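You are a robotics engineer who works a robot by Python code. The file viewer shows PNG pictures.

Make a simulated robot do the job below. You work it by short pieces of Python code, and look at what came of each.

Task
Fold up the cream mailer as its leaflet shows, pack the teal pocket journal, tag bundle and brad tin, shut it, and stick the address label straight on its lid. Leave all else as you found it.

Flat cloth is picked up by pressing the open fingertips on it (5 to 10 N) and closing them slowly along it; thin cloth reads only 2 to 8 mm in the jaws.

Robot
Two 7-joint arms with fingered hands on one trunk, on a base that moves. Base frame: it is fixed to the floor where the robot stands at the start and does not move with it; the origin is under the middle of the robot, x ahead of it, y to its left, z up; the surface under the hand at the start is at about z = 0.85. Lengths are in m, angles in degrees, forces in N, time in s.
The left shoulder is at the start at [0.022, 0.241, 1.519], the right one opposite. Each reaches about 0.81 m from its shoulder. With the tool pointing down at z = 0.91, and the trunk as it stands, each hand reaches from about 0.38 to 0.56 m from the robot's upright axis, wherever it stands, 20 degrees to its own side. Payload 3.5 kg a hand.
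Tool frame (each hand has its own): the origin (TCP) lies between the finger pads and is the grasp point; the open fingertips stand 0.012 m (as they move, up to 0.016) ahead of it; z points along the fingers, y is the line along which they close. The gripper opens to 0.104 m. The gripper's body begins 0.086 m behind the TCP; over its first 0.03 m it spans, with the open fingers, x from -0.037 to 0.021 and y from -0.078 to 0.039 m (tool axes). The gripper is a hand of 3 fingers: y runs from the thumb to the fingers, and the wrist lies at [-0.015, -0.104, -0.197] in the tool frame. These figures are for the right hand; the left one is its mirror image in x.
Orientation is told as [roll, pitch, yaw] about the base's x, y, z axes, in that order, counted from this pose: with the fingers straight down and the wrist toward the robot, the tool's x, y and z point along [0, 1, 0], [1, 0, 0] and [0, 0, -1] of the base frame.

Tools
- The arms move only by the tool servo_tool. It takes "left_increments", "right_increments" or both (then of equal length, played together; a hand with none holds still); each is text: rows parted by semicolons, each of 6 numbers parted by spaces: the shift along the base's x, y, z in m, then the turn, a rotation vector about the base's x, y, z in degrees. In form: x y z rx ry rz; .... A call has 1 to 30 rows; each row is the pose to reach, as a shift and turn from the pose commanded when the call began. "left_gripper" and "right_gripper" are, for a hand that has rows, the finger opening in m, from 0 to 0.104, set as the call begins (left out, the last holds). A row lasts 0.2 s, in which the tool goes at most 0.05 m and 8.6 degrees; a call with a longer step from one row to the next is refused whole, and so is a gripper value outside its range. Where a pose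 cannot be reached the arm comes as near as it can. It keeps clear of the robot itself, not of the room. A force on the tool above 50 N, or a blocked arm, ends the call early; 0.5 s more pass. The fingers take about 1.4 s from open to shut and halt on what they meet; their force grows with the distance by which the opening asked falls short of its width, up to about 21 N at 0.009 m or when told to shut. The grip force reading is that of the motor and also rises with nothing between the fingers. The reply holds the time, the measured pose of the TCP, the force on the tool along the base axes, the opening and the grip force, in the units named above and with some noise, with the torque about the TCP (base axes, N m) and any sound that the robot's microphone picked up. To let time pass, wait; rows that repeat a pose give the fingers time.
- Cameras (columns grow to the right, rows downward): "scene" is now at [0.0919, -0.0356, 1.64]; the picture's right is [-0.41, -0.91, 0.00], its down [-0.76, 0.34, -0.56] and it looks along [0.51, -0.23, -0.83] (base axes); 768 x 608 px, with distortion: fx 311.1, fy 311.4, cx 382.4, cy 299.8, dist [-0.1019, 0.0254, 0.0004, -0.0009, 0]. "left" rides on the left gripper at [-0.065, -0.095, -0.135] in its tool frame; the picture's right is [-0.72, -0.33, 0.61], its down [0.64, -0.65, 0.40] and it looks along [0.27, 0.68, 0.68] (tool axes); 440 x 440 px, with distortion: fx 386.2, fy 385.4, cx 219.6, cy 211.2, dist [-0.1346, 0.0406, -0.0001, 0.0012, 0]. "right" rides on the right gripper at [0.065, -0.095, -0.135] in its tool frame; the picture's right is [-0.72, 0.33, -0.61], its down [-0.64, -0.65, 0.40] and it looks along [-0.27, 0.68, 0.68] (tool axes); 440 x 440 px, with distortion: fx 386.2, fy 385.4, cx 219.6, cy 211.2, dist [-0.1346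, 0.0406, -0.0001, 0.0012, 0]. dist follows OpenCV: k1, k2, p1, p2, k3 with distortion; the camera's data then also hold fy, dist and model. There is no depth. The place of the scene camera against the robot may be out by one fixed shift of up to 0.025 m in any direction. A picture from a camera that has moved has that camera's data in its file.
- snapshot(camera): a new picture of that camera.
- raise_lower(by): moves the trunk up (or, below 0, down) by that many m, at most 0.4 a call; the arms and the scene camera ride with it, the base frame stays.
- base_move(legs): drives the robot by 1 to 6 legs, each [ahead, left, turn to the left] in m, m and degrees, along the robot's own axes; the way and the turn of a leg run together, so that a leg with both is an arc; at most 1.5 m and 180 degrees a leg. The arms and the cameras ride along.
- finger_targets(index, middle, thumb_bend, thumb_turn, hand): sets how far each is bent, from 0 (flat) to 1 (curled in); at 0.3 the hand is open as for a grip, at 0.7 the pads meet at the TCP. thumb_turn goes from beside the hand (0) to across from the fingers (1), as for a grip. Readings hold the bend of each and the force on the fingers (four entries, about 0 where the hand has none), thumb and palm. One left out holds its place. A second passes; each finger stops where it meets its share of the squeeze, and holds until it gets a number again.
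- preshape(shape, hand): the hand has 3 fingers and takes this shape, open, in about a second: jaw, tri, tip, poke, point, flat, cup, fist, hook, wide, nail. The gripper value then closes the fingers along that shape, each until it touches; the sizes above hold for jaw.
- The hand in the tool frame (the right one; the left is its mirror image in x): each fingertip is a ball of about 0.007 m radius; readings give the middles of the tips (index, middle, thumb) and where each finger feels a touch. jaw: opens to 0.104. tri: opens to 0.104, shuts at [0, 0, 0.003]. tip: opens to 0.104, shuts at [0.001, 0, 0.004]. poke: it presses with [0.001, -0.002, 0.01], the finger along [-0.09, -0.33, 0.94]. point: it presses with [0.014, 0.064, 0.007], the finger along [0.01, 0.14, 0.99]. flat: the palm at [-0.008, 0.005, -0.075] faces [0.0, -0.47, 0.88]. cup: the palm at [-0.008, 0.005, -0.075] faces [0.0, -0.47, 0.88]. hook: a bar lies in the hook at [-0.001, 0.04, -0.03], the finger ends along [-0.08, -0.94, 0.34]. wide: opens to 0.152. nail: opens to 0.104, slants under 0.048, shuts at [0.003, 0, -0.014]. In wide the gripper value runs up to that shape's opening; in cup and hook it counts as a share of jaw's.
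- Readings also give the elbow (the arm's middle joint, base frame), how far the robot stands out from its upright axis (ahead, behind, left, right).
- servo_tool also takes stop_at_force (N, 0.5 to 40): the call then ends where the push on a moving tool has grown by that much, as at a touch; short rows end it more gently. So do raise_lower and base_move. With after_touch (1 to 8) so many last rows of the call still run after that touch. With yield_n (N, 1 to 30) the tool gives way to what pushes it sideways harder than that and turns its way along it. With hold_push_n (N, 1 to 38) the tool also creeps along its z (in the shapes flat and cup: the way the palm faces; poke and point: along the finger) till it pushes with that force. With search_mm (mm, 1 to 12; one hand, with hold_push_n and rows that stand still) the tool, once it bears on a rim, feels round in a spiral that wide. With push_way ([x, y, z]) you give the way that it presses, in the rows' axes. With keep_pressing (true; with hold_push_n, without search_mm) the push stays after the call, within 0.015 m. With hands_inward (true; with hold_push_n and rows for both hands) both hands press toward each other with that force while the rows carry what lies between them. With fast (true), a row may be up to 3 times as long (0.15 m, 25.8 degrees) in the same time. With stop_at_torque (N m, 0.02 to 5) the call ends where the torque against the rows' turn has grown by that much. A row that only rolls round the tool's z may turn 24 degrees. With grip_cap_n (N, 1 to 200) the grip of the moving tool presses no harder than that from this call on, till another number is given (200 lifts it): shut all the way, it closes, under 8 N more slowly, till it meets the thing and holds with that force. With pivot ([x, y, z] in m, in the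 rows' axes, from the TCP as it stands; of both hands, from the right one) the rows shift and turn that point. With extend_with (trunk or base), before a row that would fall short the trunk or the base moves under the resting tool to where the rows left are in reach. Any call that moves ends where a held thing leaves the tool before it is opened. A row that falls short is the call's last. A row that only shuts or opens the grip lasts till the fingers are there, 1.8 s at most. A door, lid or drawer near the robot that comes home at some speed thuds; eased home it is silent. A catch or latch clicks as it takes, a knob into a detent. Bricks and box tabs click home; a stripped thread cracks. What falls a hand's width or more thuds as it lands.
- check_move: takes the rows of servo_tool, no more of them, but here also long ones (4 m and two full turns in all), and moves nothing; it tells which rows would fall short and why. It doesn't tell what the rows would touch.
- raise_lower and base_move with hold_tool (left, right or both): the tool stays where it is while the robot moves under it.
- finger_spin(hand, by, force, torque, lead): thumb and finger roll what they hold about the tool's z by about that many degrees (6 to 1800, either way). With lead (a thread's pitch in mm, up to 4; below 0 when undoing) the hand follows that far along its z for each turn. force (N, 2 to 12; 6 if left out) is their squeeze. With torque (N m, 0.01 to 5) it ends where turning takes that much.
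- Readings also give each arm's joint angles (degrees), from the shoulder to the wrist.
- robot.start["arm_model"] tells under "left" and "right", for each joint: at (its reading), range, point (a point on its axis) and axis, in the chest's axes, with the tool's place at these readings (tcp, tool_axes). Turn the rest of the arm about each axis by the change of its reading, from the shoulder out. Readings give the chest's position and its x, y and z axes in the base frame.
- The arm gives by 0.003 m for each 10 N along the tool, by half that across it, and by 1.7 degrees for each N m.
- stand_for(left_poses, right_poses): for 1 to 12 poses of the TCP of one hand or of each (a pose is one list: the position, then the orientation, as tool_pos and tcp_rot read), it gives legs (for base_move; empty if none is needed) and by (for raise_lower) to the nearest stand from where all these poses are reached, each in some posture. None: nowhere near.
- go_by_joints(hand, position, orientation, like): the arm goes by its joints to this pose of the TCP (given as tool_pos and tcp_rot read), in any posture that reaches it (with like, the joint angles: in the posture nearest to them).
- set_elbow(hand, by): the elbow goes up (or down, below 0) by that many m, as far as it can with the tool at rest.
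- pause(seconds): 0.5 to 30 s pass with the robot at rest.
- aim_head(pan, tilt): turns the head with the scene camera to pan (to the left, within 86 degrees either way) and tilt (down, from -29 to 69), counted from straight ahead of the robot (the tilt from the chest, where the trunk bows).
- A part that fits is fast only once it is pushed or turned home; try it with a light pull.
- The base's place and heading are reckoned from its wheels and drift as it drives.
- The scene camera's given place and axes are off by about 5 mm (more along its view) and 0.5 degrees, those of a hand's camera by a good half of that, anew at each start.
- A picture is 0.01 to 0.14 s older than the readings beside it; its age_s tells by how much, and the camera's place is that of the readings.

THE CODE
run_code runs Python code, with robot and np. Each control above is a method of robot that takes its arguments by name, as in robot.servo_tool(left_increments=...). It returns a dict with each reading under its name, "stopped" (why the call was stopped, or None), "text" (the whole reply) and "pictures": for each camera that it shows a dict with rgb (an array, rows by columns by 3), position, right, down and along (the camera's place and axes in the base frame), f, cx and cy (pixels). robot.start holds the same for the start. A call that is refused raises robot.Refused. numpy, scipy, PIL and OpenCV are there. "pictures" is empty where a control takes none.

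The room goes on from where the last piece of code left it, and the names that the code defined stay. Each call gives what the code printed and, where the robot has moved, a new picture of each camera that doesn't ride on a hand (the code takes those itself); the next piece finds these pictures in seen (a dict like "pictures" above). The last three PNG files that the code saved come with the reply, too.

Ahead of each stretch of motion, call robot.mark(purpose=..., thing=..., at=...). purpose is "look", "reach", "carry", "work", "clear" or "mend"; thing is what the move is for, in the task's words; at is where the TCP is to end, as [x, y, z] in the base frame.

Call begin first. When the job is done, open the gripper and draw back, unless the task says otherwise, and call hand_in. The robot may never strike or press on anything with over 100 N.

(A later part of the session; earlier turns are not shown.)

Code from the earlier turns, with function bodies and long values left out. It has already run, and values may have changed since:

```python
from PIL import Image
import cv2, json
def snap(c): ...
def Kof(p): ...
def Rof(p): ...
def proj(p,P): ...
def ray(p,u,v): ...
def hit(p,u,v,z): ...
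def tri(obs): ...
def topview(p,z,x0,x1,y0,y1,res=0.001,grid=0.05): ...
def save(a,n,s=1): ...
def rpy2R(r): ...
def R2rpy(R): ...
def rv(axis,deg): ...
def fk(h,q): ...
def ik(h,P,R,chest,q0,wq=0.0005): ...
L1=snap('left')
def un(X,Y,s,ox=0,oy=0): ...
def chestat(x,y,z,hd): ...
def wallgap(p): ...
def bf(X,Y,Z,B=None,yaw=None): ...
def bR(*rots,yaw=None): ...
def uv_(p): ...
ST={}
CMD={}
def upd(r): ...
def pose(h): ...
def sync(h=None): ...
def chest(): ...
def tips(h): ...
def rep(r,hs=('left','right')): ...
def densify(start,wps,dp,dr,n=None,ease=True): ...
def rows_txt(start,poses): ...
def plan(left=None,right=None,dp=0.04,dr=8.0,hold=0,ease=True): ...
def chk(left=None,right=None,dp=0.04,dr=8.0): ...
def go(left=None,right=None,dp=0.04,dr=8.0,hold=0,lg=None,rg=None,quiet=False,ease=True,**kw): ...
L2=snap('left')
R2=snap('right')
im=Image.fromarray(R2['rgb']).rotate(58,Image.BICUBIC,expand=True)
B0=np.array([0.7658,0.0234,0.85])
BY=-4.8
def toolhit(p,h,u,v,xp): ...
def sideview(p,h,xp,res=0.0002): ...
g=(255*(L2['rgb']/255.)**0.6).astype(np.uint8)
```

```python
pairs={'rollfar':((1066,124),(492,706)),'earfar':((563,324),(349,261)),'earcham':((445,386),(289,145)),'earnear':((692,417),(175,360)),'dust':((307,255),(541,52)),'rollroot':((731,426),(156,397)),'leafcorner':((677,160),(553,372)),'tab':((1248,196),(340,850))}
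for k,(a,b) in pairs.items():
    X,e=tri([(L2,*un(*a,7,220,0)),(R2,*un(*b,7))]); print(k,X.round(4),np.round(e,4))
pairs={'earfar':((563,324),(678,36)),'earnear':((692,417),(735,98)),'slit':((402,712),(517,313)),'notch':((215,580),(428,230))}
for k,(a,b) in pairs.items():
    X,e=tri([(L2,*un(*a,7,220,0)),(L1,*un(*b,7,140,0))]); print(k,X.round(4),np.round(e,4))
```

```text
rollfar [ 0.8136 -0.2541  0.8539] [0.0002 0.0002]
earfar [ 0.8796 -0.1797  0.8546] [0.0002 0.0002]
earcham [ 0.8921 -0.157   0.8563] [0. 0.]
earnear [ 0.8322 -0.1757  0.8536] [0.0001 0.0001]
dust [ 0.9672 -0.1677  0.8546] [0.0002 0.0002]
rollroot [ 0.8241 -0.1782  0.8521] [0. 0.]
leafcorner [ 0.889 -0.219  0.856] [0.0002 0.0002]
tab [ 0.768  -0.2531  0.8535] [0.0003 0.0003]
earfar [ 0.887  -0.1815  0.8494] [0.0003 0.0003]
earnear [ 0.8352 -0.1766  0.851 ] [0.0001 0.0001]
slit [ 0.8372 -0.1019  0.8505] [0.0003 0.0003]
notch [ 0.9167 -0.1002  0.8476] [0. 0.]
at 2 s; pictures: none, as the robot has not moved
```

```python
sync()
RL=bR(('z',-90),('y',-10))
RR=bR(('y',-15),('z',10))
PL=bf(0.015,0.045,0.07); PR=bf(-0.175,-0.085,0.09)
up=np.array([0,0,0.22])
chk(left=[(PL+up,RL)],right=[(PR+up,RR)])
ch=chest()
for h,P,R in (('left',PL+up,RL),('right',PR+up,RR)):
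    q,e,er,pts=ik(h,P,R,ch,np.array(ST[h+'_joint angles'])); print(h,q.round(),e,pts[3].round(2),pts[5].round(2),wallgap(pts[3]))
```

```text
every row is in reach
left fingertips at the last pose, as now bent (base frame): [[0.775, 0.009, 1.135], [0.792, 0.007, 1.137], [0.791, 0.125, 1.137]]
right fingertips at the last pose, as now bent (base frame): [[0.641, -0.035, 1.172], [0.644, -0.052, 1.172], [0.529, -0.052, 1.143]]
left [ 43.   4. -27.  61.  52. -78. -72.] 6.565154401856411e-06 [0.52 0.29 1.32] [0.77 0.17 1.34] 0.21476095232558978
right [-14.   5. -31. 133. -20. -68.  19.] 2.4567314671673513e-06 [ 0.2  -0.19  1.22] [ 0.43 -0.08  1.32] 0.7731569470941811
at 2 s; pictures: scene
```

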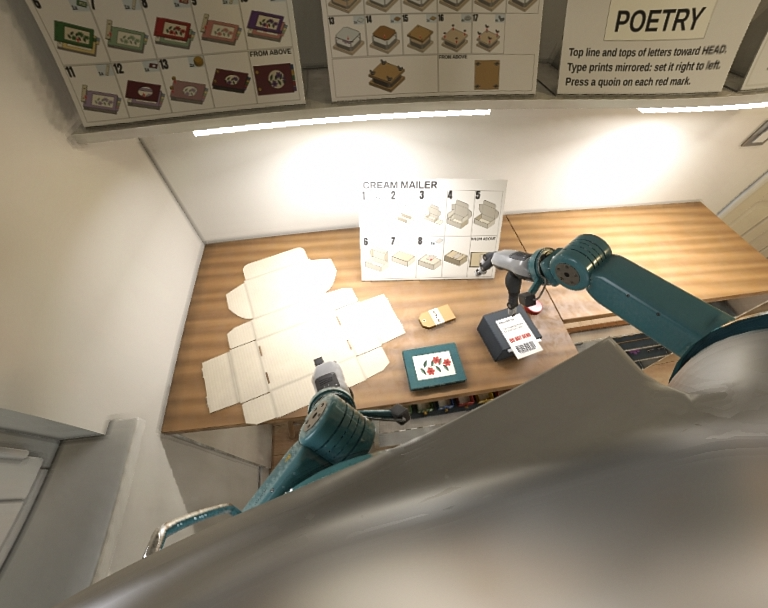

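```python
RR=bR(('y',-15),('z',15))
robot.mark(purpose='reach',thing='cream mailer',at=list(PL))
go(left=[(PL+up,RL)],right=[(PR+up,RR)])
r=upd(robot.raise_lower(by=-0.22)); rep(r); print(r['chest position'],r['chest axes'],r['stands out'])
r=upd(robot.aim_head(pan=0,tilt=50)); sync()
r=upd(robot.preshape(shape='nail',hand='right')); print(r['text'])
```

```text
t 5.9 left [0.7865, 0.0655, 1.1399] [9.9, -0.2, -94.8] F [0.4, -1.1, 1.2] T [0.02, -0.02, 0.0] w 0.1039 ff [0.1, 0.0, 0.0, 0.0, 0.1, 0.0]
     q [55.4, 16.0, -59.7, 60.4, 79.7, -60.6, -64.6] elb [0.5548, 0.3369, 1.3611] wall 0.16
t 5.9 right [0.586, -0.0448, 1.1604] [-0.1, -14.8, 9.9] F [0.2, 0.4, 0.1] T [0.02, 0.0, 0.0] w 0.1038 ff [0.0, 0.1, 0.0, 0.1, 0.0, 0.1]
     q [-10.3, 12.1, -33.2, 132.8, -13.4, -68.5, 20.7] elb [0.2174, -0.2211, 1.2205] 
t 9.1 left [0.7858, 0.0661, 0.9204] [9.9, -0.1, -94.6] F [0.8, -0.7, 0.0] T [-0.02, -0.04, -0.02] w 0.1039 ff [0.0, 0.0, 0.1, 0.0, 0.0, 0.0]
     q [49.2, 14.6, -45.2, 69.6, 66.1, -68.8, -62.1] elb [0.5473, 0.3364, 1.1058] wall 0.16
t 9.1 right [0.5857, -0.0454, 0.9411] [0.0, -14.8, 9.9] F [-0.8, 0.0, 0.5] T [-0.01, 0.03, 0.02] w 0.1038 ff [0.0, 0.0, 0.0, 0.0, 0.0, 0.1]
     q [-15.0, 6.4, -29.6, 136.0, -15.3, -65.9, 12.5] elb [0.1997, -0.193, 1.0053] 
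[0.2748, 0.0626, 1.3012] [[0.9937, -0.0917, -0.0643], [0.0919, 0.9958, 0.0001], [0.064, -0.006, 0.9979]] [0.569, 0.24, 0.374, 0.329]
t: 11.3
left_tool_pos: [0.7861, 0.0661, 0.9192]
left_tcp_rot: [9.9, -0.1, -94.6]
left_wrist_force: [0.4, 0.7, -0.6]
left_ft_torque: [0.01, -0.02, 0.01]
left_width: 0.1039
left_grasp_force: 0.1
left_shape: jaw
left_bend: [0.3, 0.3, 0.3, 0.97]
left_finger forces: [0.1, 0.0, 0.0, 0.0, 0.1, 0.0]
left_fingertips: [[-0.0063, 0.0581, 0.0025], [0.0111, 0.0584, 0.0041], [-0.0002, -0.0595, 0.0019]]
left_joint angles: [49.2, 14.6, -45.2, 69.5, 66.1, -68.8, -62.2]
left_elbow: [0.5485, 0.3337, 1.1067]
right_tool_pos: [0.5864, -0.0466, 0.9405]
right_tcp_rot: [0.0, -14.8, 9.9]
right_wrist_force: [0.1, 0.1, 0.7]
right_ft_torque: [0.01, -0.03, 0.02]
right_width: 0.1032
right_grasp_force: 0.0
right_shape: nail
right_bend: [0.31, 0.92, 0.3, 0.97]
right_finger forces: [0.0, 0.1, 0.1, 0.2, 0.0, 0.0]
right_fingertips: [[0.0013, 0.057, 0.0028], [-0.009, -0.0049, -0.0457], [0.0005, -0.0588, 0.0019]]
right_joint angles: [-15.1, 6.4, -29.6, 136.0, -15.3, -65.8, 12.6]
right_elbow: [0.1995, -0.193, 1.0028]
trunk travel left (down, up): [-0.393, 0.361]
robot x, y, heading: [0.2525, 0.0628, -5.0]
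stands out: [0.569, 0.24, 0.373, 0.329]
chest position: [0.275, 0.0626, 1.3011]
chest axes: [[0.9937, -0.0917, -0.0645], [0.0919, 0.9958, 0.0], [0.0642, -0.0059, 0.9979]]
head pan, tilt: [0.0, 50.0]
at 11 s; pictures: scene
```

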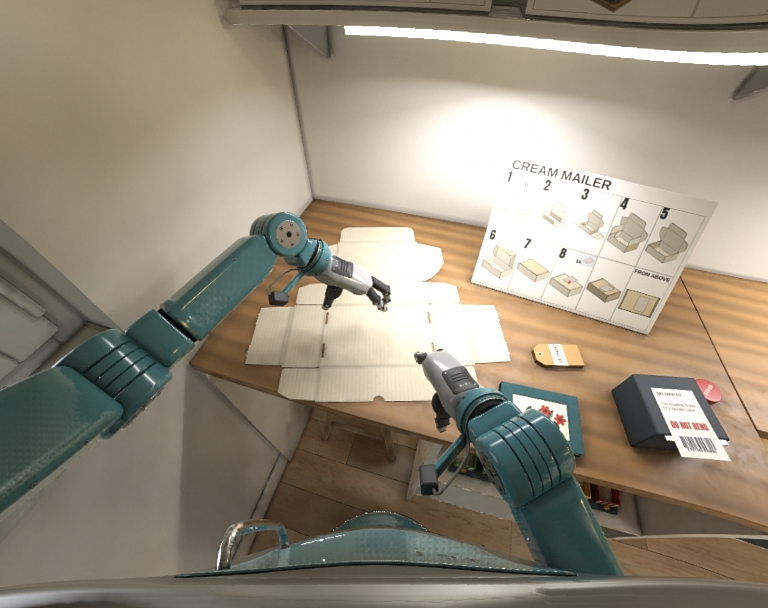

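```python
RL=bR(('z',-90),('y',-10),('x',-0.7))
robot.mark(purpose='reach',thing='cream mailer',at=list(bf(0.015,0.045,0.01)))
go(left=[(bf(0.015,0.045,0.022),RL)],right=[(bf(-0.165,-0.08,0.035),RR)],rg=0.032,dp=0.015,hold=1)
r=go(left=[(bf(0.015,0.045,0.002),RL)],dp=0.003,ease=False,stop_at_force=6)
print(tips('left').round(4)); print(ST['right_fingertips'],ST['right_bend'],ST['right_width'])
R3=snap('right');L3=snap('left')
save(np.hstack([L3['rgb'],R3['rgb']]),'a.png',2)
save(sideview(R3,'right',0.002),'b.png')
```

```text
t 12.9 left [0.7842, 0.0686, 0.8713] [10.2, -0.6, -95.2] F [0.1, -0.3, -0.7] T [0.01, 0.0, 0.0] w 0.1039 ff [0.1, 0.1, 0.0, 0.1, 0.1, 0.1]
     q [46.6, 12.7, -45.4, 62.5, 66.8, -63.7, -69.7] elb [0.5385, 0.3275, 1.0952] wall 0.17
t 12.9 right [0.5952, -0.0429, 0.8827] [-0.1, -15.1, 10.4] F [0.3, -0.4, -0.8] T [-0.01, 0.0, 0.0] w 0.0348 ff [0.1, 0.1, 0.0, 0.0, 0.1, 0.1]
     q [-13.1, 11.9, -32.7, 125.0, -17.8, -55.5, 22.6] elb [0.2049, -0.2203, 1.0039] 
STOPPED: stopped in row 6 (left hand): the force on the tool changed by as much as was asked; the commanded pose now lies on the row's line, as far along as the tool got
   left_touch [[-0.0072, 0.0581, 0.0095], None, [-0.0007, -0.0598, 0.0082]]
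t 14.6 left [0.7835, 0.0676, 0.8624] [10.4, -1.1, -95.1] F [-0.1, -0.6, 1.6] T [0.01, 0.01, -0.01] w 0.104 ff [0.4, 0.0, 0.1, 0.0, 0.8, 0.0]
     q [46.2, 12.1, -45.2, 60.7, 67.1, -62.5, -71.4] elb [0.5364, 0.3242, 1.0873] wall 0.18
[[0.7731 0.0094 0.8599]
 [0.7899 0.0084 0.8615]
 [0.7892 0.1271 0.8598]]
[[0.0028, 0.0231, -0.0141], [-0.0096, -0.0031, -0.0469], [0.0024, -0.0231, -0.0151]] [0.69, 0.93, 0.5, 1.0] 0.0324
at 15 s; pictures: scene, a.png, b.png
```

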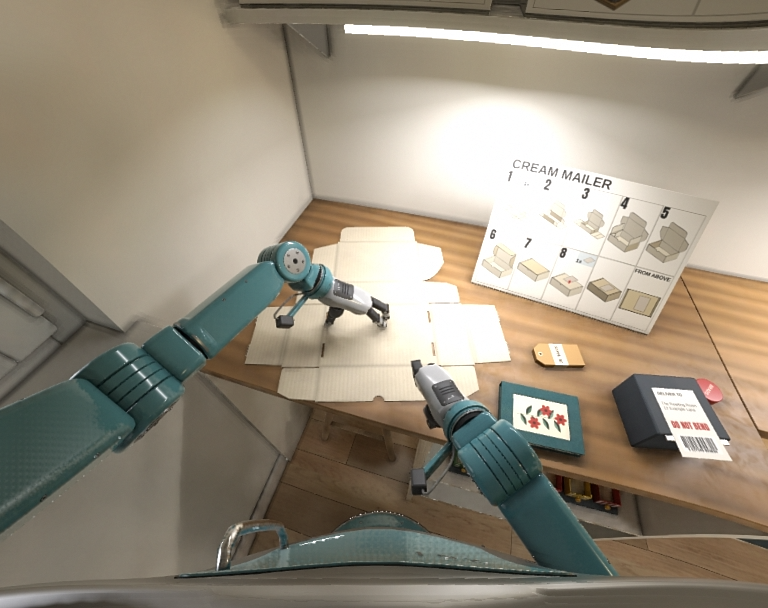

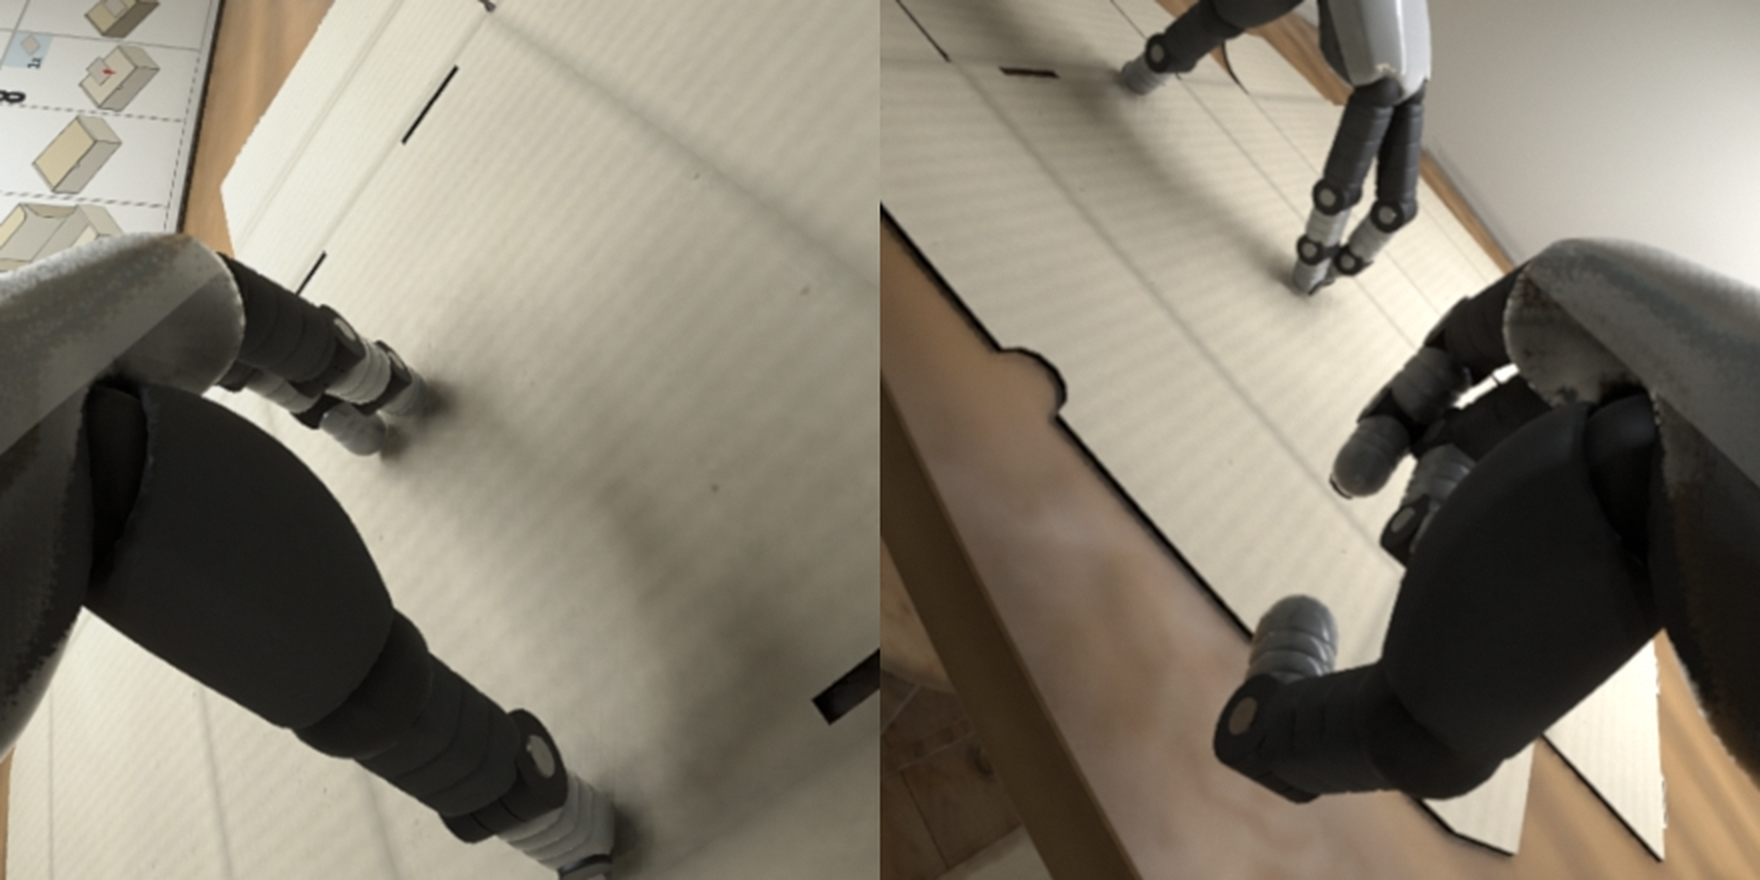

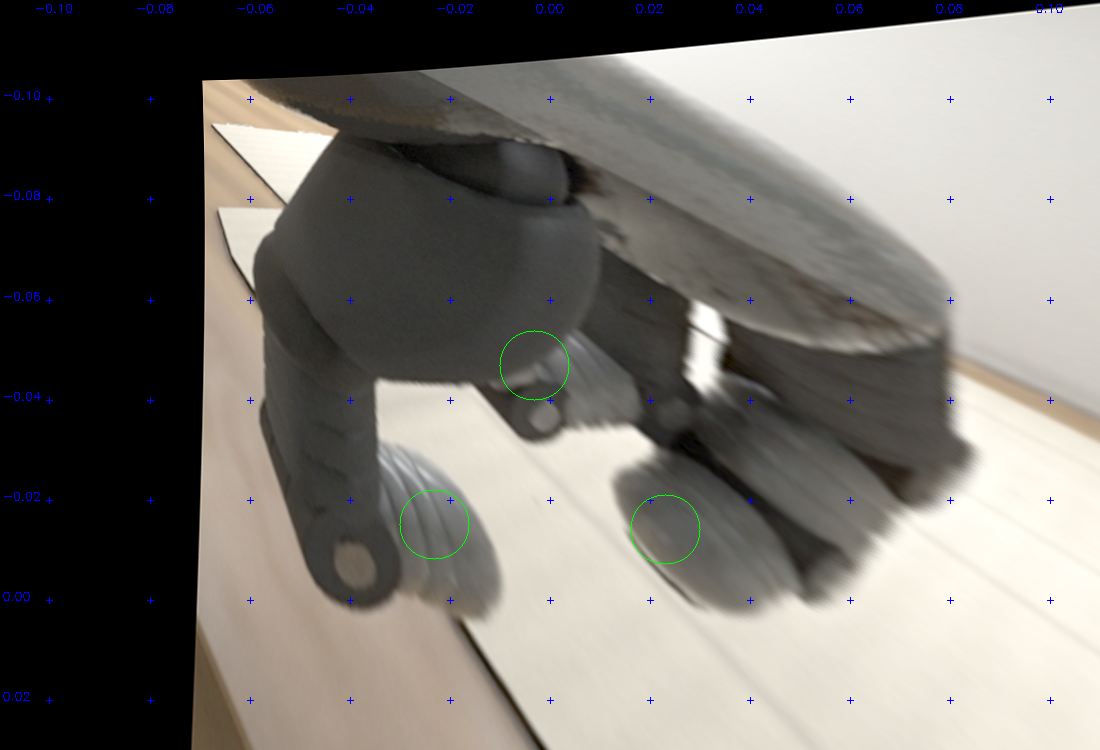

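```python
def tob(P,B=None,yaw=None):
    B=B0 if B is None else B; yaw=BY if yaw is None else yaw
    return (np.array(P)-B)@rv([0,0,1],yaw)
B0[2]=0.851
for u,v in [(1000,348),(1058,413),(1150,523),(1240,626),(1420,800)]:
    print(tob(hit(R3,(u-880)/2,v/2,0.853)).round(4))
robot.mark(purpose='work',thing='cream mailer',at=list(pose('left')[0]))
r=go(left=[CMD['left']],hold=3,hold_push_n=12,keep_pressing=True,push_way=[0,0,-1])
def tcp_for(h,tip,R,i=None,off=None):
    o=np.array(ST[h+'_fingertips'][i]) if off is None else np.array(off)
    return (np.array(tip)-R@o,R)
RR=bR(('y',-10),('z',10))
robot.mark(purpose='reach',thing='cream mailer front wall',at=list(bf(-0.145,-0.08,0.0)))
go(right=[tcp_for('right',bf(-0.166,-0.08,0.016),RR,2)],dp=0.01)
r=go(right=[tcp_for('right',bf(-0.166,-0.08,0.004),RR,2)],dp=0.002,ease=False,stop_at_force=2.5)
print(tob(tips('right')).round(4))
R4=snap('right'); save(R4['rgb'],'a.png',2)
```

```text
[-0.1583  0.0087  0.002 ]
[-0.1575 -0.0135  0.002 ]
[-0.1584 -0.05    0.002 ]
[-0.1588 -0.0848  0.002 ]
[-0.1529 -0.1546  0.002 ]
   left_mean force [-0.4, 1.88, 8.86]
   left_touch [[-0.0067, 0.0579, 0.0096], [0.0068, 0.0615, 0.0107], [-0.0015, -0.0613, 0.0075]]
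   right_mean force [0.11, -0.28, -0.21]
t 15.7 left [0.7834, 0.0657, 0.8612] [10.4, -1.2, -95.1] F [-1.8, 3.1, 11.6] T [-0.25, -0.03, -0.05] w 0.0983 ff [1.0, 7.3, 0.0, 0.1, 3.3, 0.1]
     q [46.2, 11.9, -45.1, 60.0, 67.5, -62.3, -72.1] elb [0.5393, 0.3223, 1.093] wall 0.18
   left_touch [[-0.0069, 0.0586, 0.009], [0.0068, 0.0631, 0.0112], [-0.0026, -0.0636, 0.0079]]
t 17.3 right [0.6182, -0.0423, 0.8557] [-0.1, -10.4, 5.3] F [-0.5, 0.0, 0.3] T [0.02, 0.02, 0.02] w 0.0324 ff [0.0, 0.0, 0.1, 0.0, 0.0, 0.1]
     q [-4.7, 11.5, -36.1, 116.0, -19.0, -60.6, 31.6] elb [0.2481, -0.2223, 0.9976] 
STOPPED: stopped in row 6 (right hand): the force on the tool changed by as much as was asked; the commanded pose now lies on the row's line, as far along as the tool got
   left_touch [[-0.0071, 0.0573, 0.0089], [0.0066, 0.0623, 0.0122], [-0.0041, -0.0649, 0.0084]]
   right_touch [None, None, [-0.0014, -0.0263, -0.0072]]
t 19.2 right [0.6177, -0.0419, 0.8468] [0.0, -10.0, 5.3] F [-0.1, -0.6, 1.0] T [-0.02, 0.04, 0.01] w 0.0319 ff [0.0, 0.1, 0.0, 0.0, 0.8, 0.1]
     q [-3.6, 12.6, -37.5, 114.4, -18.8, -60.2, 33.8] elb [0.2476, -0.2272, 0.9978] 
[[-0.1226 -0.0711  0.0137]
 [-0.1515 -0.0889  0.0414]
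 [-0.1684 -0.0799  0.0065]]
at 19 s; pictures: scene, a.png
```

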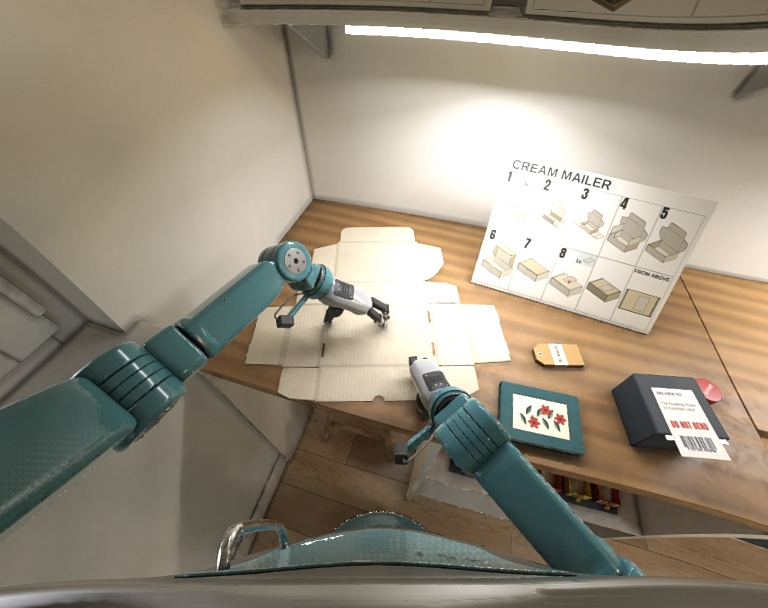

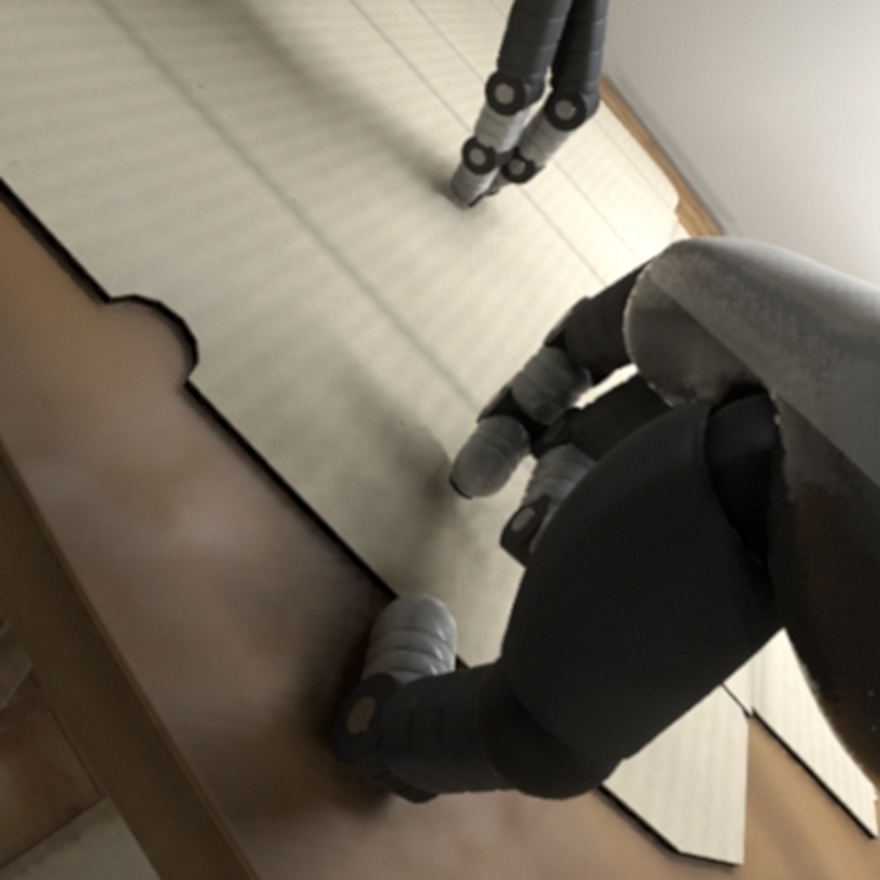

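```python
robot.mark(purpose='work',thing='cream mailer front wall',at=list(bf(-0.125,-0.08,0.0)))
P,R=CMD['right']; ex=rv([0,0,1],BY)@np.array([1.,0,0]); ey=rv([0,0,1],BY)@np.array([0,1.,0]); ez=np.array([0,0,1.])
r=go(right=[(P+ex*0.019-ez*0.0003,R)],dp=0.003,ease=False,stop_at_force=5)
print(tob(tips('right')).round(4))
R5=snap('right'); save(R5['rgb'],'a.png',2)
```

```text
STOPPED: stopped in row 4 (right hand): the force on the tool changed by as much as was asked; the commanded pose now lies on the row's line, as far along as the tool got
   left_touch [[-0.0086, 0.0608, 0.0099], [0.0071, 0.0622, 0.0118], [-0.004, -0.0655, 0.008]]
   right_touch [None, None, [-0.0029, -0.0248, -0.0072]]
t 20.7 right [0.6217, -0.0412, 0.8484] [0.1, -9.9, 5.3] F [-1.3, -0.7, 2.9] T [-0.01, 0.06, -0.01] w 0.0327 ff [0.1, 0.0, 0.1, 0.0, 3.1, 0.0]
     q [-3.1, 12.4, -37.3, 114.0, -18.5, -60.3, 33.5] elb [0.2538, -0.2264, 0.9969] 
[[-0.1187 -0.0701  0.0153]
 [-0.1474 -0.0879  0.0431]
 [-0.1639 -0.0794  0.0062]]
at 21 s; pictures: scene, a.png
```

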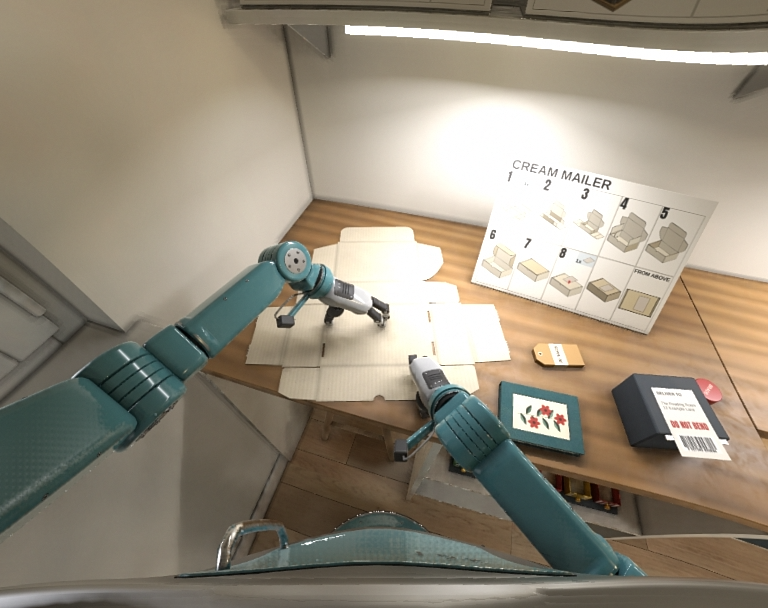

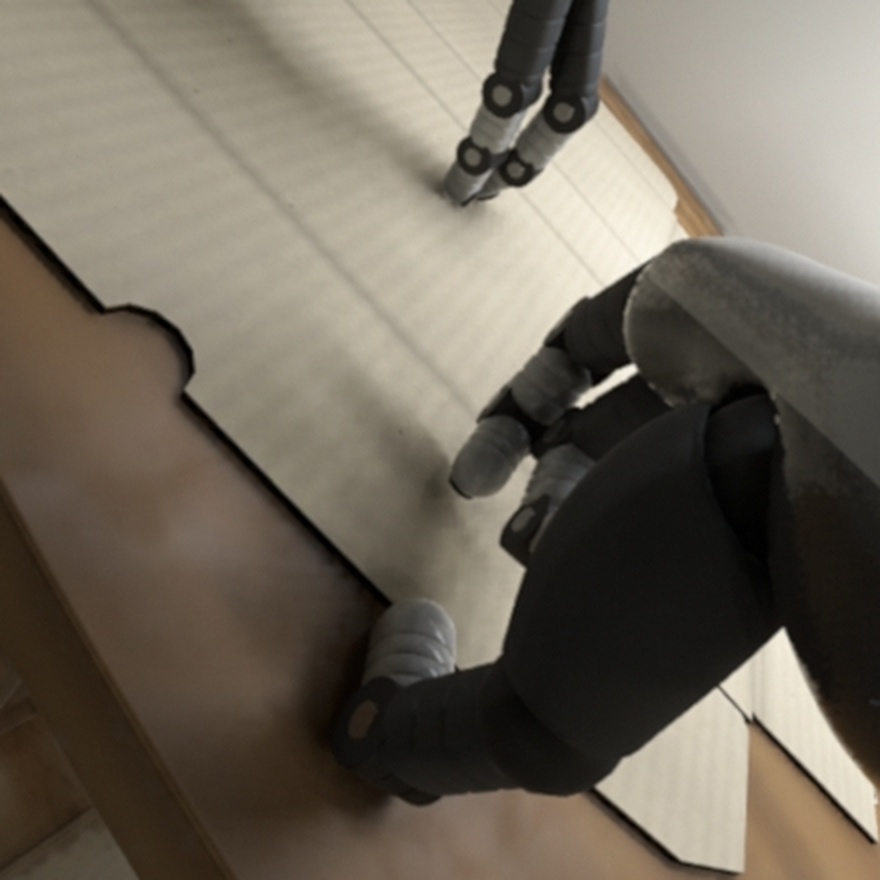

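```python
def gam(a,g=0.6): return (255*(a/255.)**g).astype(np.uint8)
def avg(c,n=4):
    ps=[snap(c) for _ in range(n)]; p=dict(ps[0]); p['rgb']=np.mean([q['rgb'] for q in ps],0).astype(np.uint8); return p
R5=avg('right');L5=avg('left')
g=gam(R5['rgb'])
save(np.vstack([np.hstack([g[50:120,215:285],g[195:265,210:280]]),np.hstack([g[280:350,165:235],gam(L5['rgb'])[370:440,250:320]])]),'a.png',9)
print(ST['right_fingertips'],ST['left_fingertips'],ST['left_wrist_force'])
```

```text
[[0.0028, 0.0231, -0.0141], [-0.0096, -0.0031, -0.0469], [0.0016, -0.0239, -0.0131]] [[-0.006, 0.0557, 0.0028], [0.0103, 0.0588, 0.0041], [-0.0004, -0.0576, 0.001]] [1.5, 1.9, 11.9]
at 24 s; pictures: a.png
```

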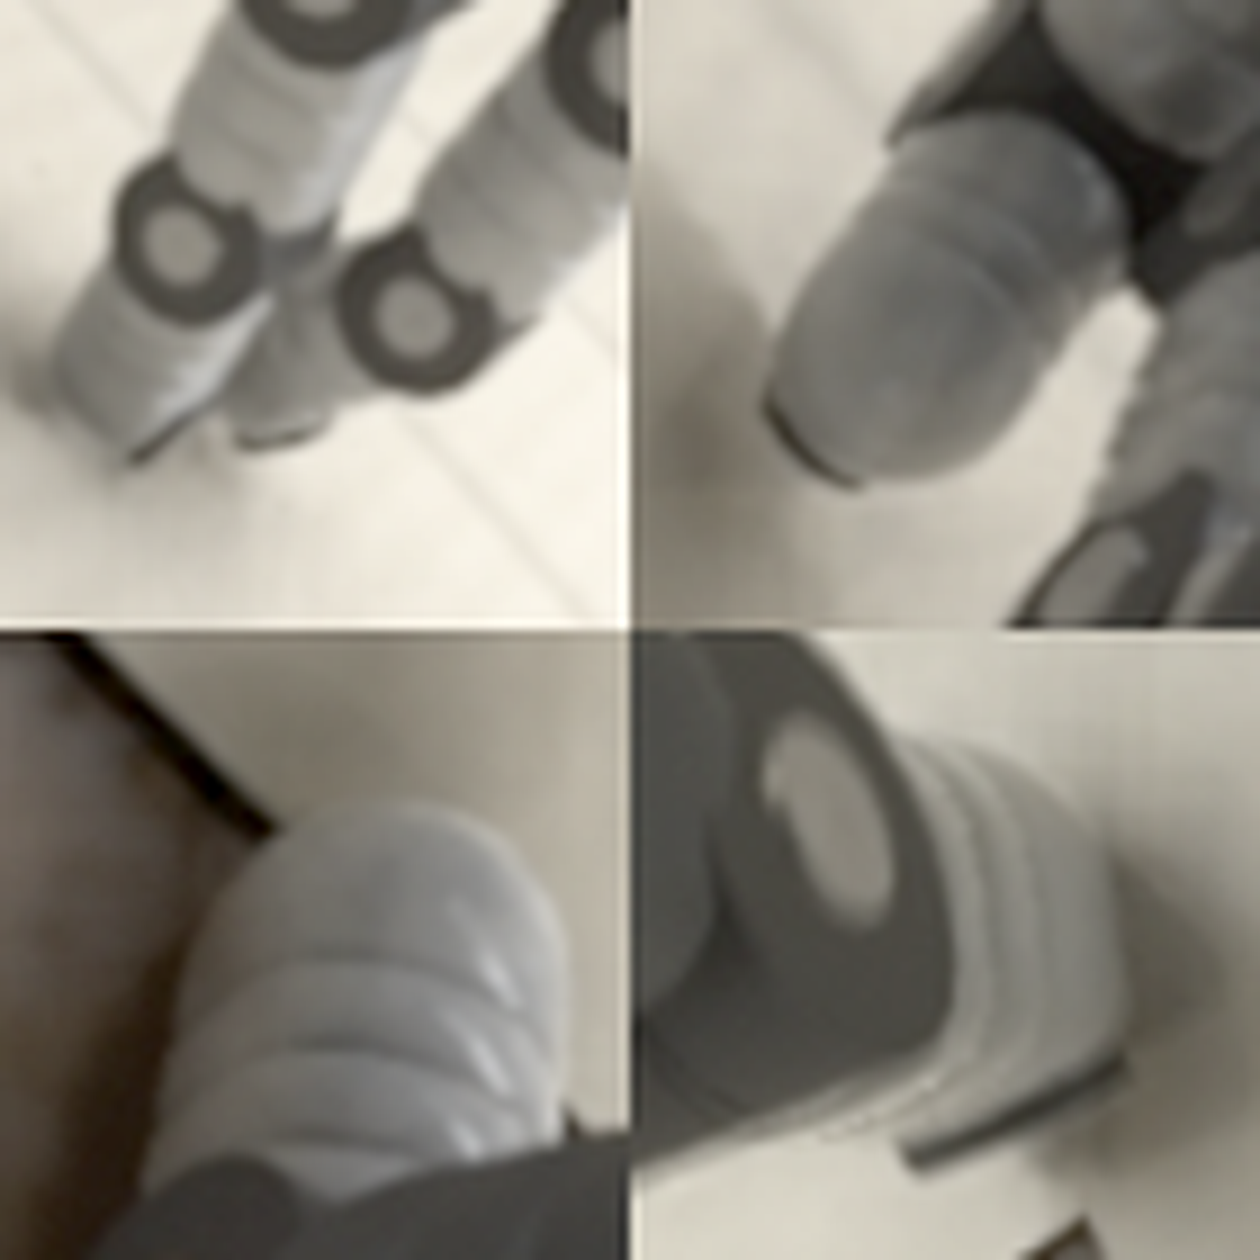

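```python
P,R=CMD['right']
r=go(right=[(P+ez*0.0005,R),(P+ez*0.015+ex*0.0015,R)],dp=0.002,ease=False,hold_push_n=3,push_way=list(ex))
print(r['text'][:1500])
print(tob(tips('right')).round(4))
R6=snap('right'); save(R6['rgb'],'a.png',2)
```

```text
left_touch [[-0.0101, 0.0555, 0.0101], None, [-0.0053, -0.062, 0.0087]]
t 27.8 right [0.6282, -0.0425, 0.8615] [0.1, -10.0, 5.3] F [-0.1, -0.6, 0.0] T [0.0, -0.03, 0.01] w 0.0325 ff [0.0, 0.1, 0.0, 0.1, 0.1, 0.1]
     q [-1.7, 12.2, -36.9, 115.7, -17.0, -62.9, 32.2] elb [0.2605, -0.2251, 0.9974] 
t: 27.8
left_tool_pos: [0.7836, 0.0646, 0.8634]
left_tcp_rot: [10.3, -1.6, -95.1]
left_wrist_force: [0.3, -2.3, 13.3]
left_still pressing with: 12
left_ft_torque: [-0.13, 0.08, 0.04]
left_width: 0.09
left_grasp_force: 0.1
left_shape: jaw
left_bend: [0.36, 0.3, 0.38, 0.97]
left_finger forces: [7.9, 0.0, 0.1, 0.0, 4.9, 0.0]
left_fingertips: [[-0.006, 0.0507, 0.0049], [0.0103, 0.0588, 0.0041], [-0.0004, -0.0564, 0.0011]]
left_touch: [[-0.0101, 0.0555, 0.0101], -, [-0.0053, -0.062, 0.0087]]
left_joint angles: [46.4, 11.6, -45.0, 59.7, 67.7, -62.3, -72.1]
left_elbow: [0.5369, 0.3193, 1.09]
right_tool_pos: [0.6282, -0.0425, 0.8615]
right_tcp_rot: [0.1, -10.0, 5.3]
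right_wrist_force: [-0.1, -0.6, 0.0]
right_ft_torque: [0.0, -0.03, 0.01]
right_width: 0.0325
right_grasp_force: 0.1
right_shape: nail
right_bend: [0.69, 0.93, 0.5, 1.0]
right_finger forces: [0.0, 0.1, 0.0, 0.1, 0.1, 0.1]
right_fingertips: [[0.0028, 0.0231, -0.0141], [-0.0096, -0.0031, -0.0469], [0.002, -0.0242, -0.0153]]
right_joint angles: [-1.7, 12.2, -36.9, 115.7, -17.0, -62.9, 32.2]
right_elbow: [0.2605, -0.2251, 0.9974]
right joints allow a turn about the tool's z of: [20.0, -280.0]
trunk travel left (down, up): [-0.393, 0.361]
robot x, y, heading: [0.2525, 0.0628, -5.0]
stands out: [0.565, 0.24, 0.358, 0.353]
chest position: [0.275, 0.0621, 1.2979]
chest axes: [[0.9937, -0.0917, -0.0642], [0.0919, 0.9958, 0.0003], [0.0639, -0.0061, 0.9979]]
head pan, tilt: [0.0, 50.0]
[[-0.1121 -0.0709  0.0284]
 [-0.1409 -0.0887  0.0561]
 [-0.158  -0.0799  0.0214]]
at 28 s; pictures: scene, a.png
```

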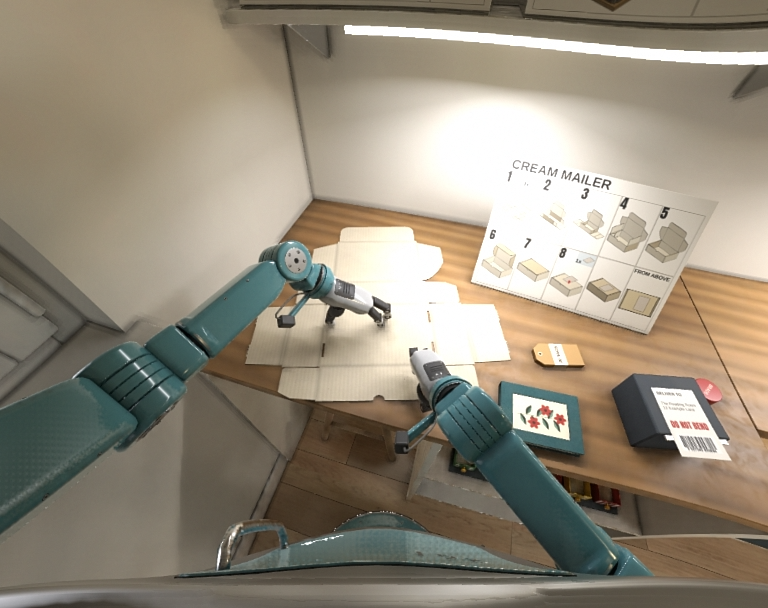

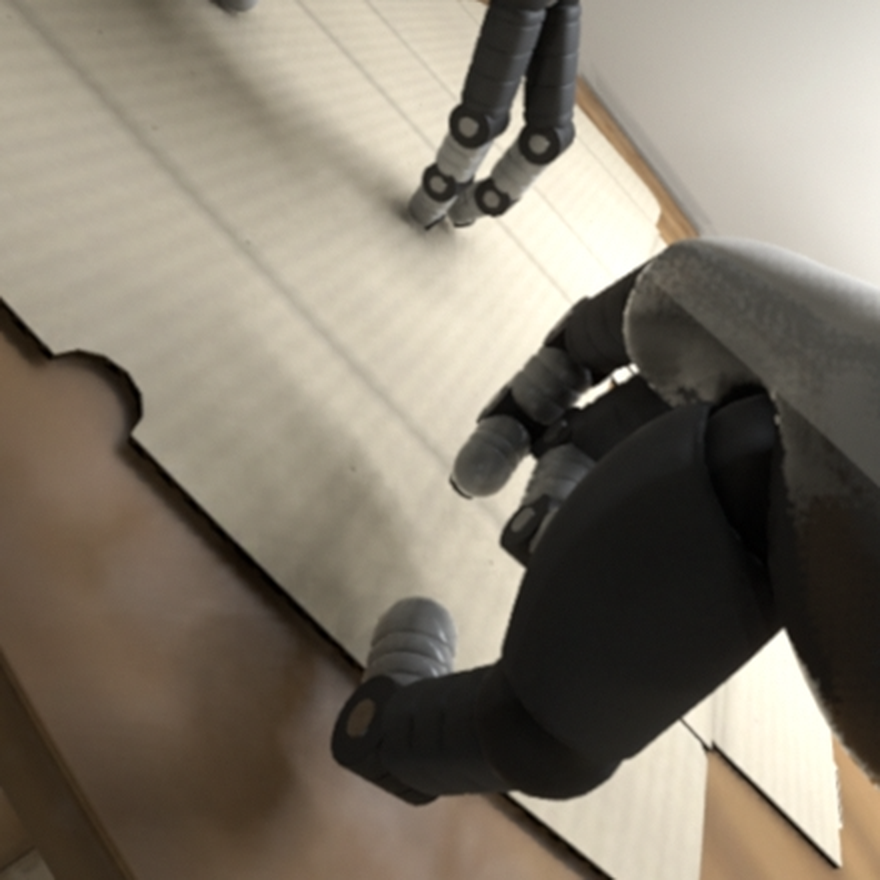

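```python
def hitplane(p,u,v,P0,n):
    d=ray(p,u,v); return p['position']+d*((np.array(P0)-p['position'])@n)/(d@n)
R6=avg('right',3)
for nm,p,pts in [('R4',R4,[(108,298),(188,380),(390,590),(678,850),(741,863)]),('R5',R5,[(104,308),(184,390),(385,598),(680,860),(745,872)]),('R6',R6,[(52,354),(132,436),(360,665),(510,794),(836,863)])]:
    print(nm,[tob(hit(p,u/2,v/2,0.853)).round(4).tolist() for u,v in pts])
save(np.hstack([gam(R5['rgb'][130:330,0:220]),gam(R6['rgb'][150:350,0:220])]),'a.png',4)
save(topview(seen['scene'],0.853,0.55,0.9,-0.28,0.35,0.0005),'b.png')
```

```text
R4 [[-0.1566, 0.0097, 0.002], [-0.1559, -0.0125, 0.002], [-0.1558, -0.071, 0.002], [-0.1496, -0.1673, 0.002], [-0.1365, -0.1926, 0.002]]
R5 [[-0.1542, 0.0084, 0.002], [-0.1535, -0.0139, 0.002], [-0.1535, -0.0721, 0.002], [-0.1466, -0.1709, 0.002], [-0.1328, -0.1973, 0.002]]
R6 [[-0.1552, 0.0093, 0.002], [-0.1547, -0.0134, 0.002], [-0.1544, -0.0801, 0.002], [-0.1512, -0.127, 0.002], [-0.0749, -0.2704, 0.002]]
at 30 s; pictures: a.png, b.png
```

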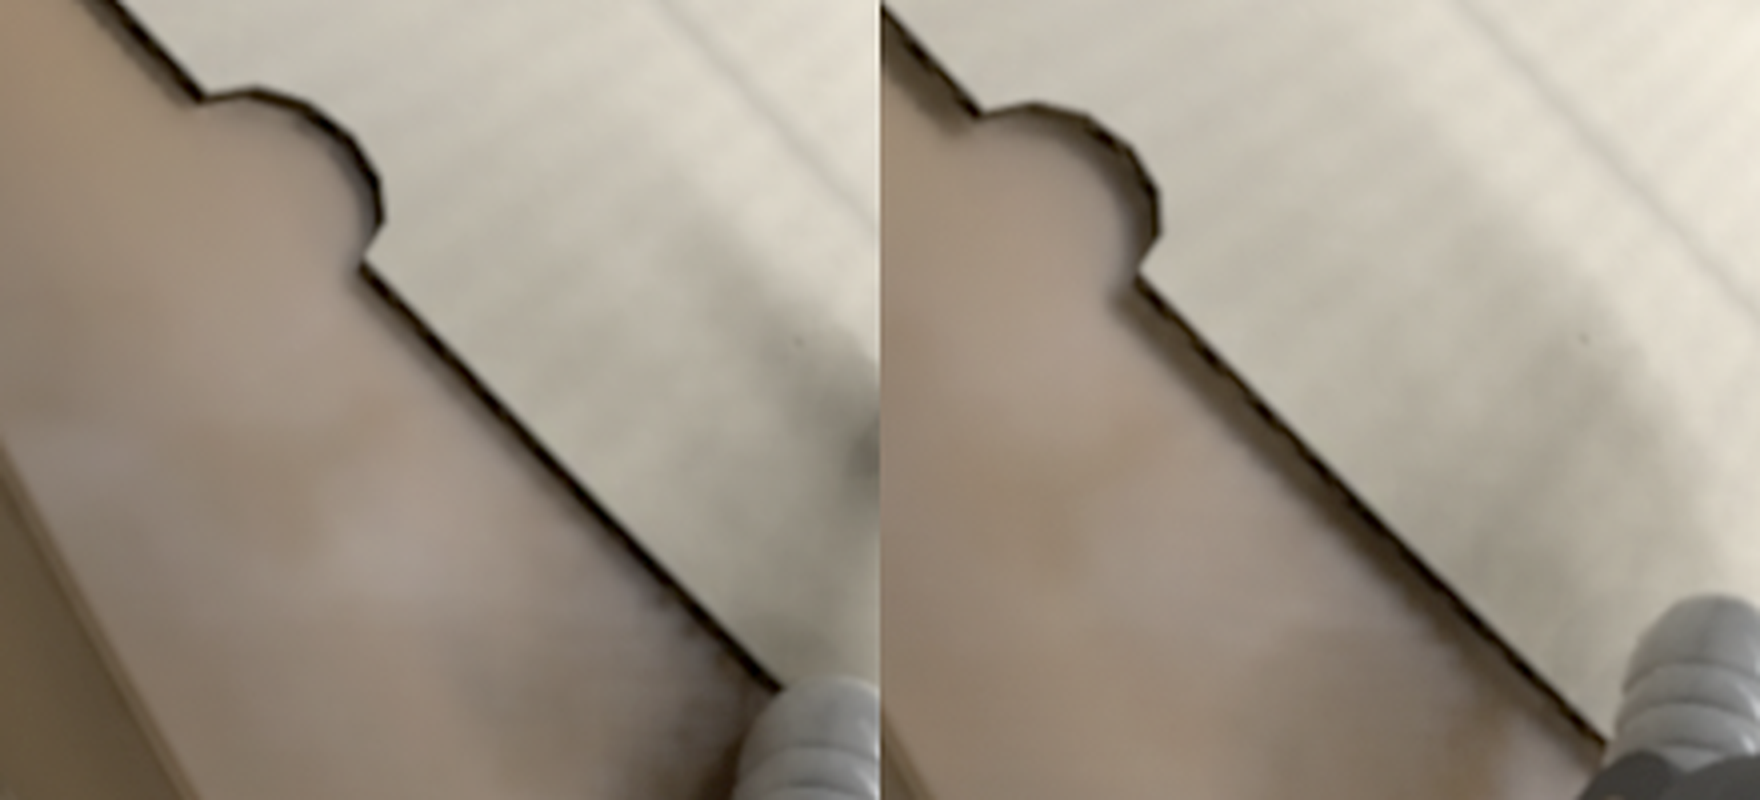

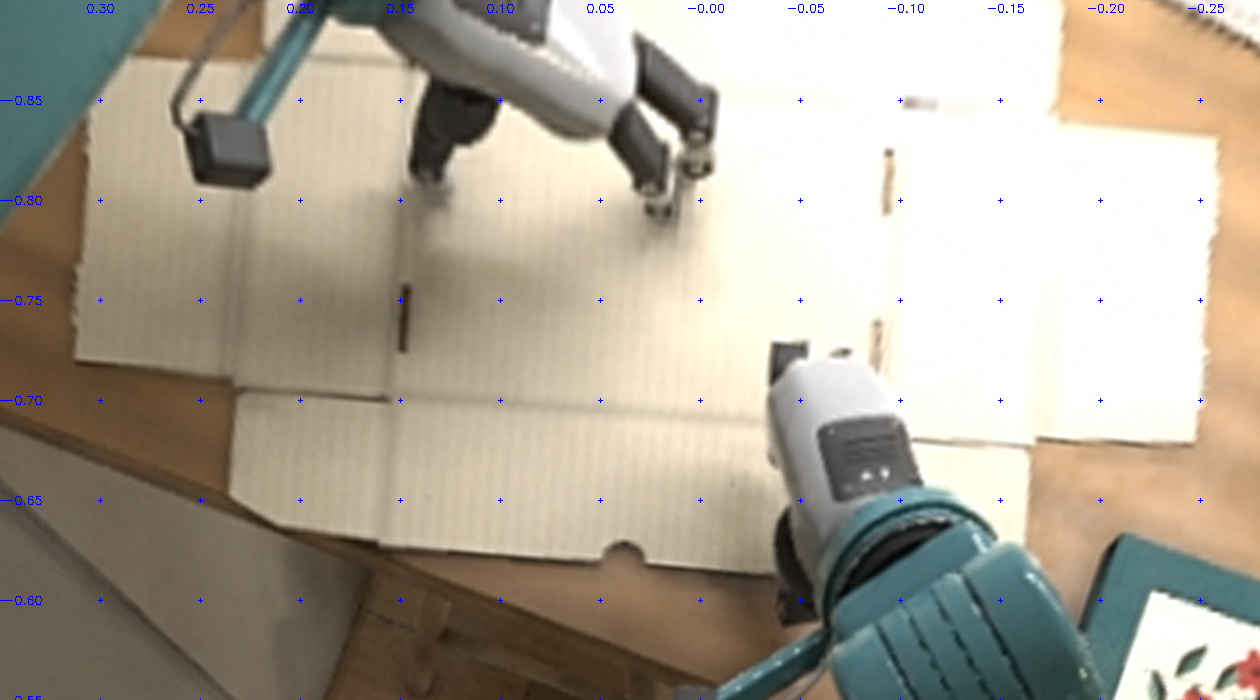

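```python
robot.mark(purpose='mend',thing='cream mailer front wall',at=list(bf(-0.145,-0.08,0.0)))
r=upd(robot.finger_targets(hand='right',index=0.9)); print(r['right_fingertips'],r['right_bend'],r['right_shape'])
RR=bR(('y',0),('z',0))
go(right=[tcp_for('right',bf(-0.168,-0.08,0.02),bR(('y',-4),('z',4)),2),tcp_for('right',bf(-0.168,-0.08,0.0125),RR,2)],dp=0.008,dr=5)
r=go(right=[tcp_for('right',bf(-0.168,-0.08,0.004),RR,2)],dp=0.0015,ease=False,stop_at_force=2)
print(tob(tips('right')).round(4),ST['right_fingertips'])
R7=snap('right'); save(gam(R7['rgb'],0.8),'a.png',2)
```

```text
[[0.0044, -0.0043, -0.0281], [-0.0096, -0.0031, -0.0469], [0.002, -0.0242, -0.0153]] [0.84, 0.93, 0.5, 1.0] fingers
   left_touch [[-0.0095, 0.0551, 0.0106], None, [-0.0054, -0.0615, 0.0081]]
t 32.8 right [0.6142, -0.0465, 0.8472] [-0.1, 0.0, -4.9] F [0.8, -0.6, -0.6] T [-0.02, 0.0, -0.01] w 0.009 ff [0.1, 0.0, 0.0, 0.1, 0.0, 0.1]
     q [4.1, 11.3, -41.2, 112.8, -16.2, -78.1, 43.0] elb [0.2915, -0.2193, 1.0016] 
STOPPED: stopped in row 6 (right hand): the force on the tool changed by as much as was asked; the commanded pose now lies on the row's line, as far along as the tool got
   left_touch [[-0.009, 0.0559, 0.0101], None, [-0.0049, -0.0621, 0.0084]]
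   right_touch [None, None, [0.0016, -0.0242, -0.0074]]
t 34.8 right [0.6148, -0.0466, 0.8419] [-0.1, 0.0, -4.9] F [0.5, 0.6, 1.7] T [-0.03, 0.05, 0.0] w 0.0095 ff [0.0, 0.1, 0.0, 0.0, 1.8, 0.0]
     q [3.9, 11.3, -41.1, 111.8, -16.3, -77.0, 43.1] elb [0.2939, -0.2215, 0.9985] 
[[-0.1602 -0.0774  0.0279]
 [-0.1477 -0.0919  0.0378]
 [-0.1688 -0.0803  0.0062]] [[0.0049, -0.0156, -0.037], [-0.0096, -0.0031, -0.0469], [0.002, -0.0242, -0.0153]]
at 35 s; pictures: scene, a.png
```

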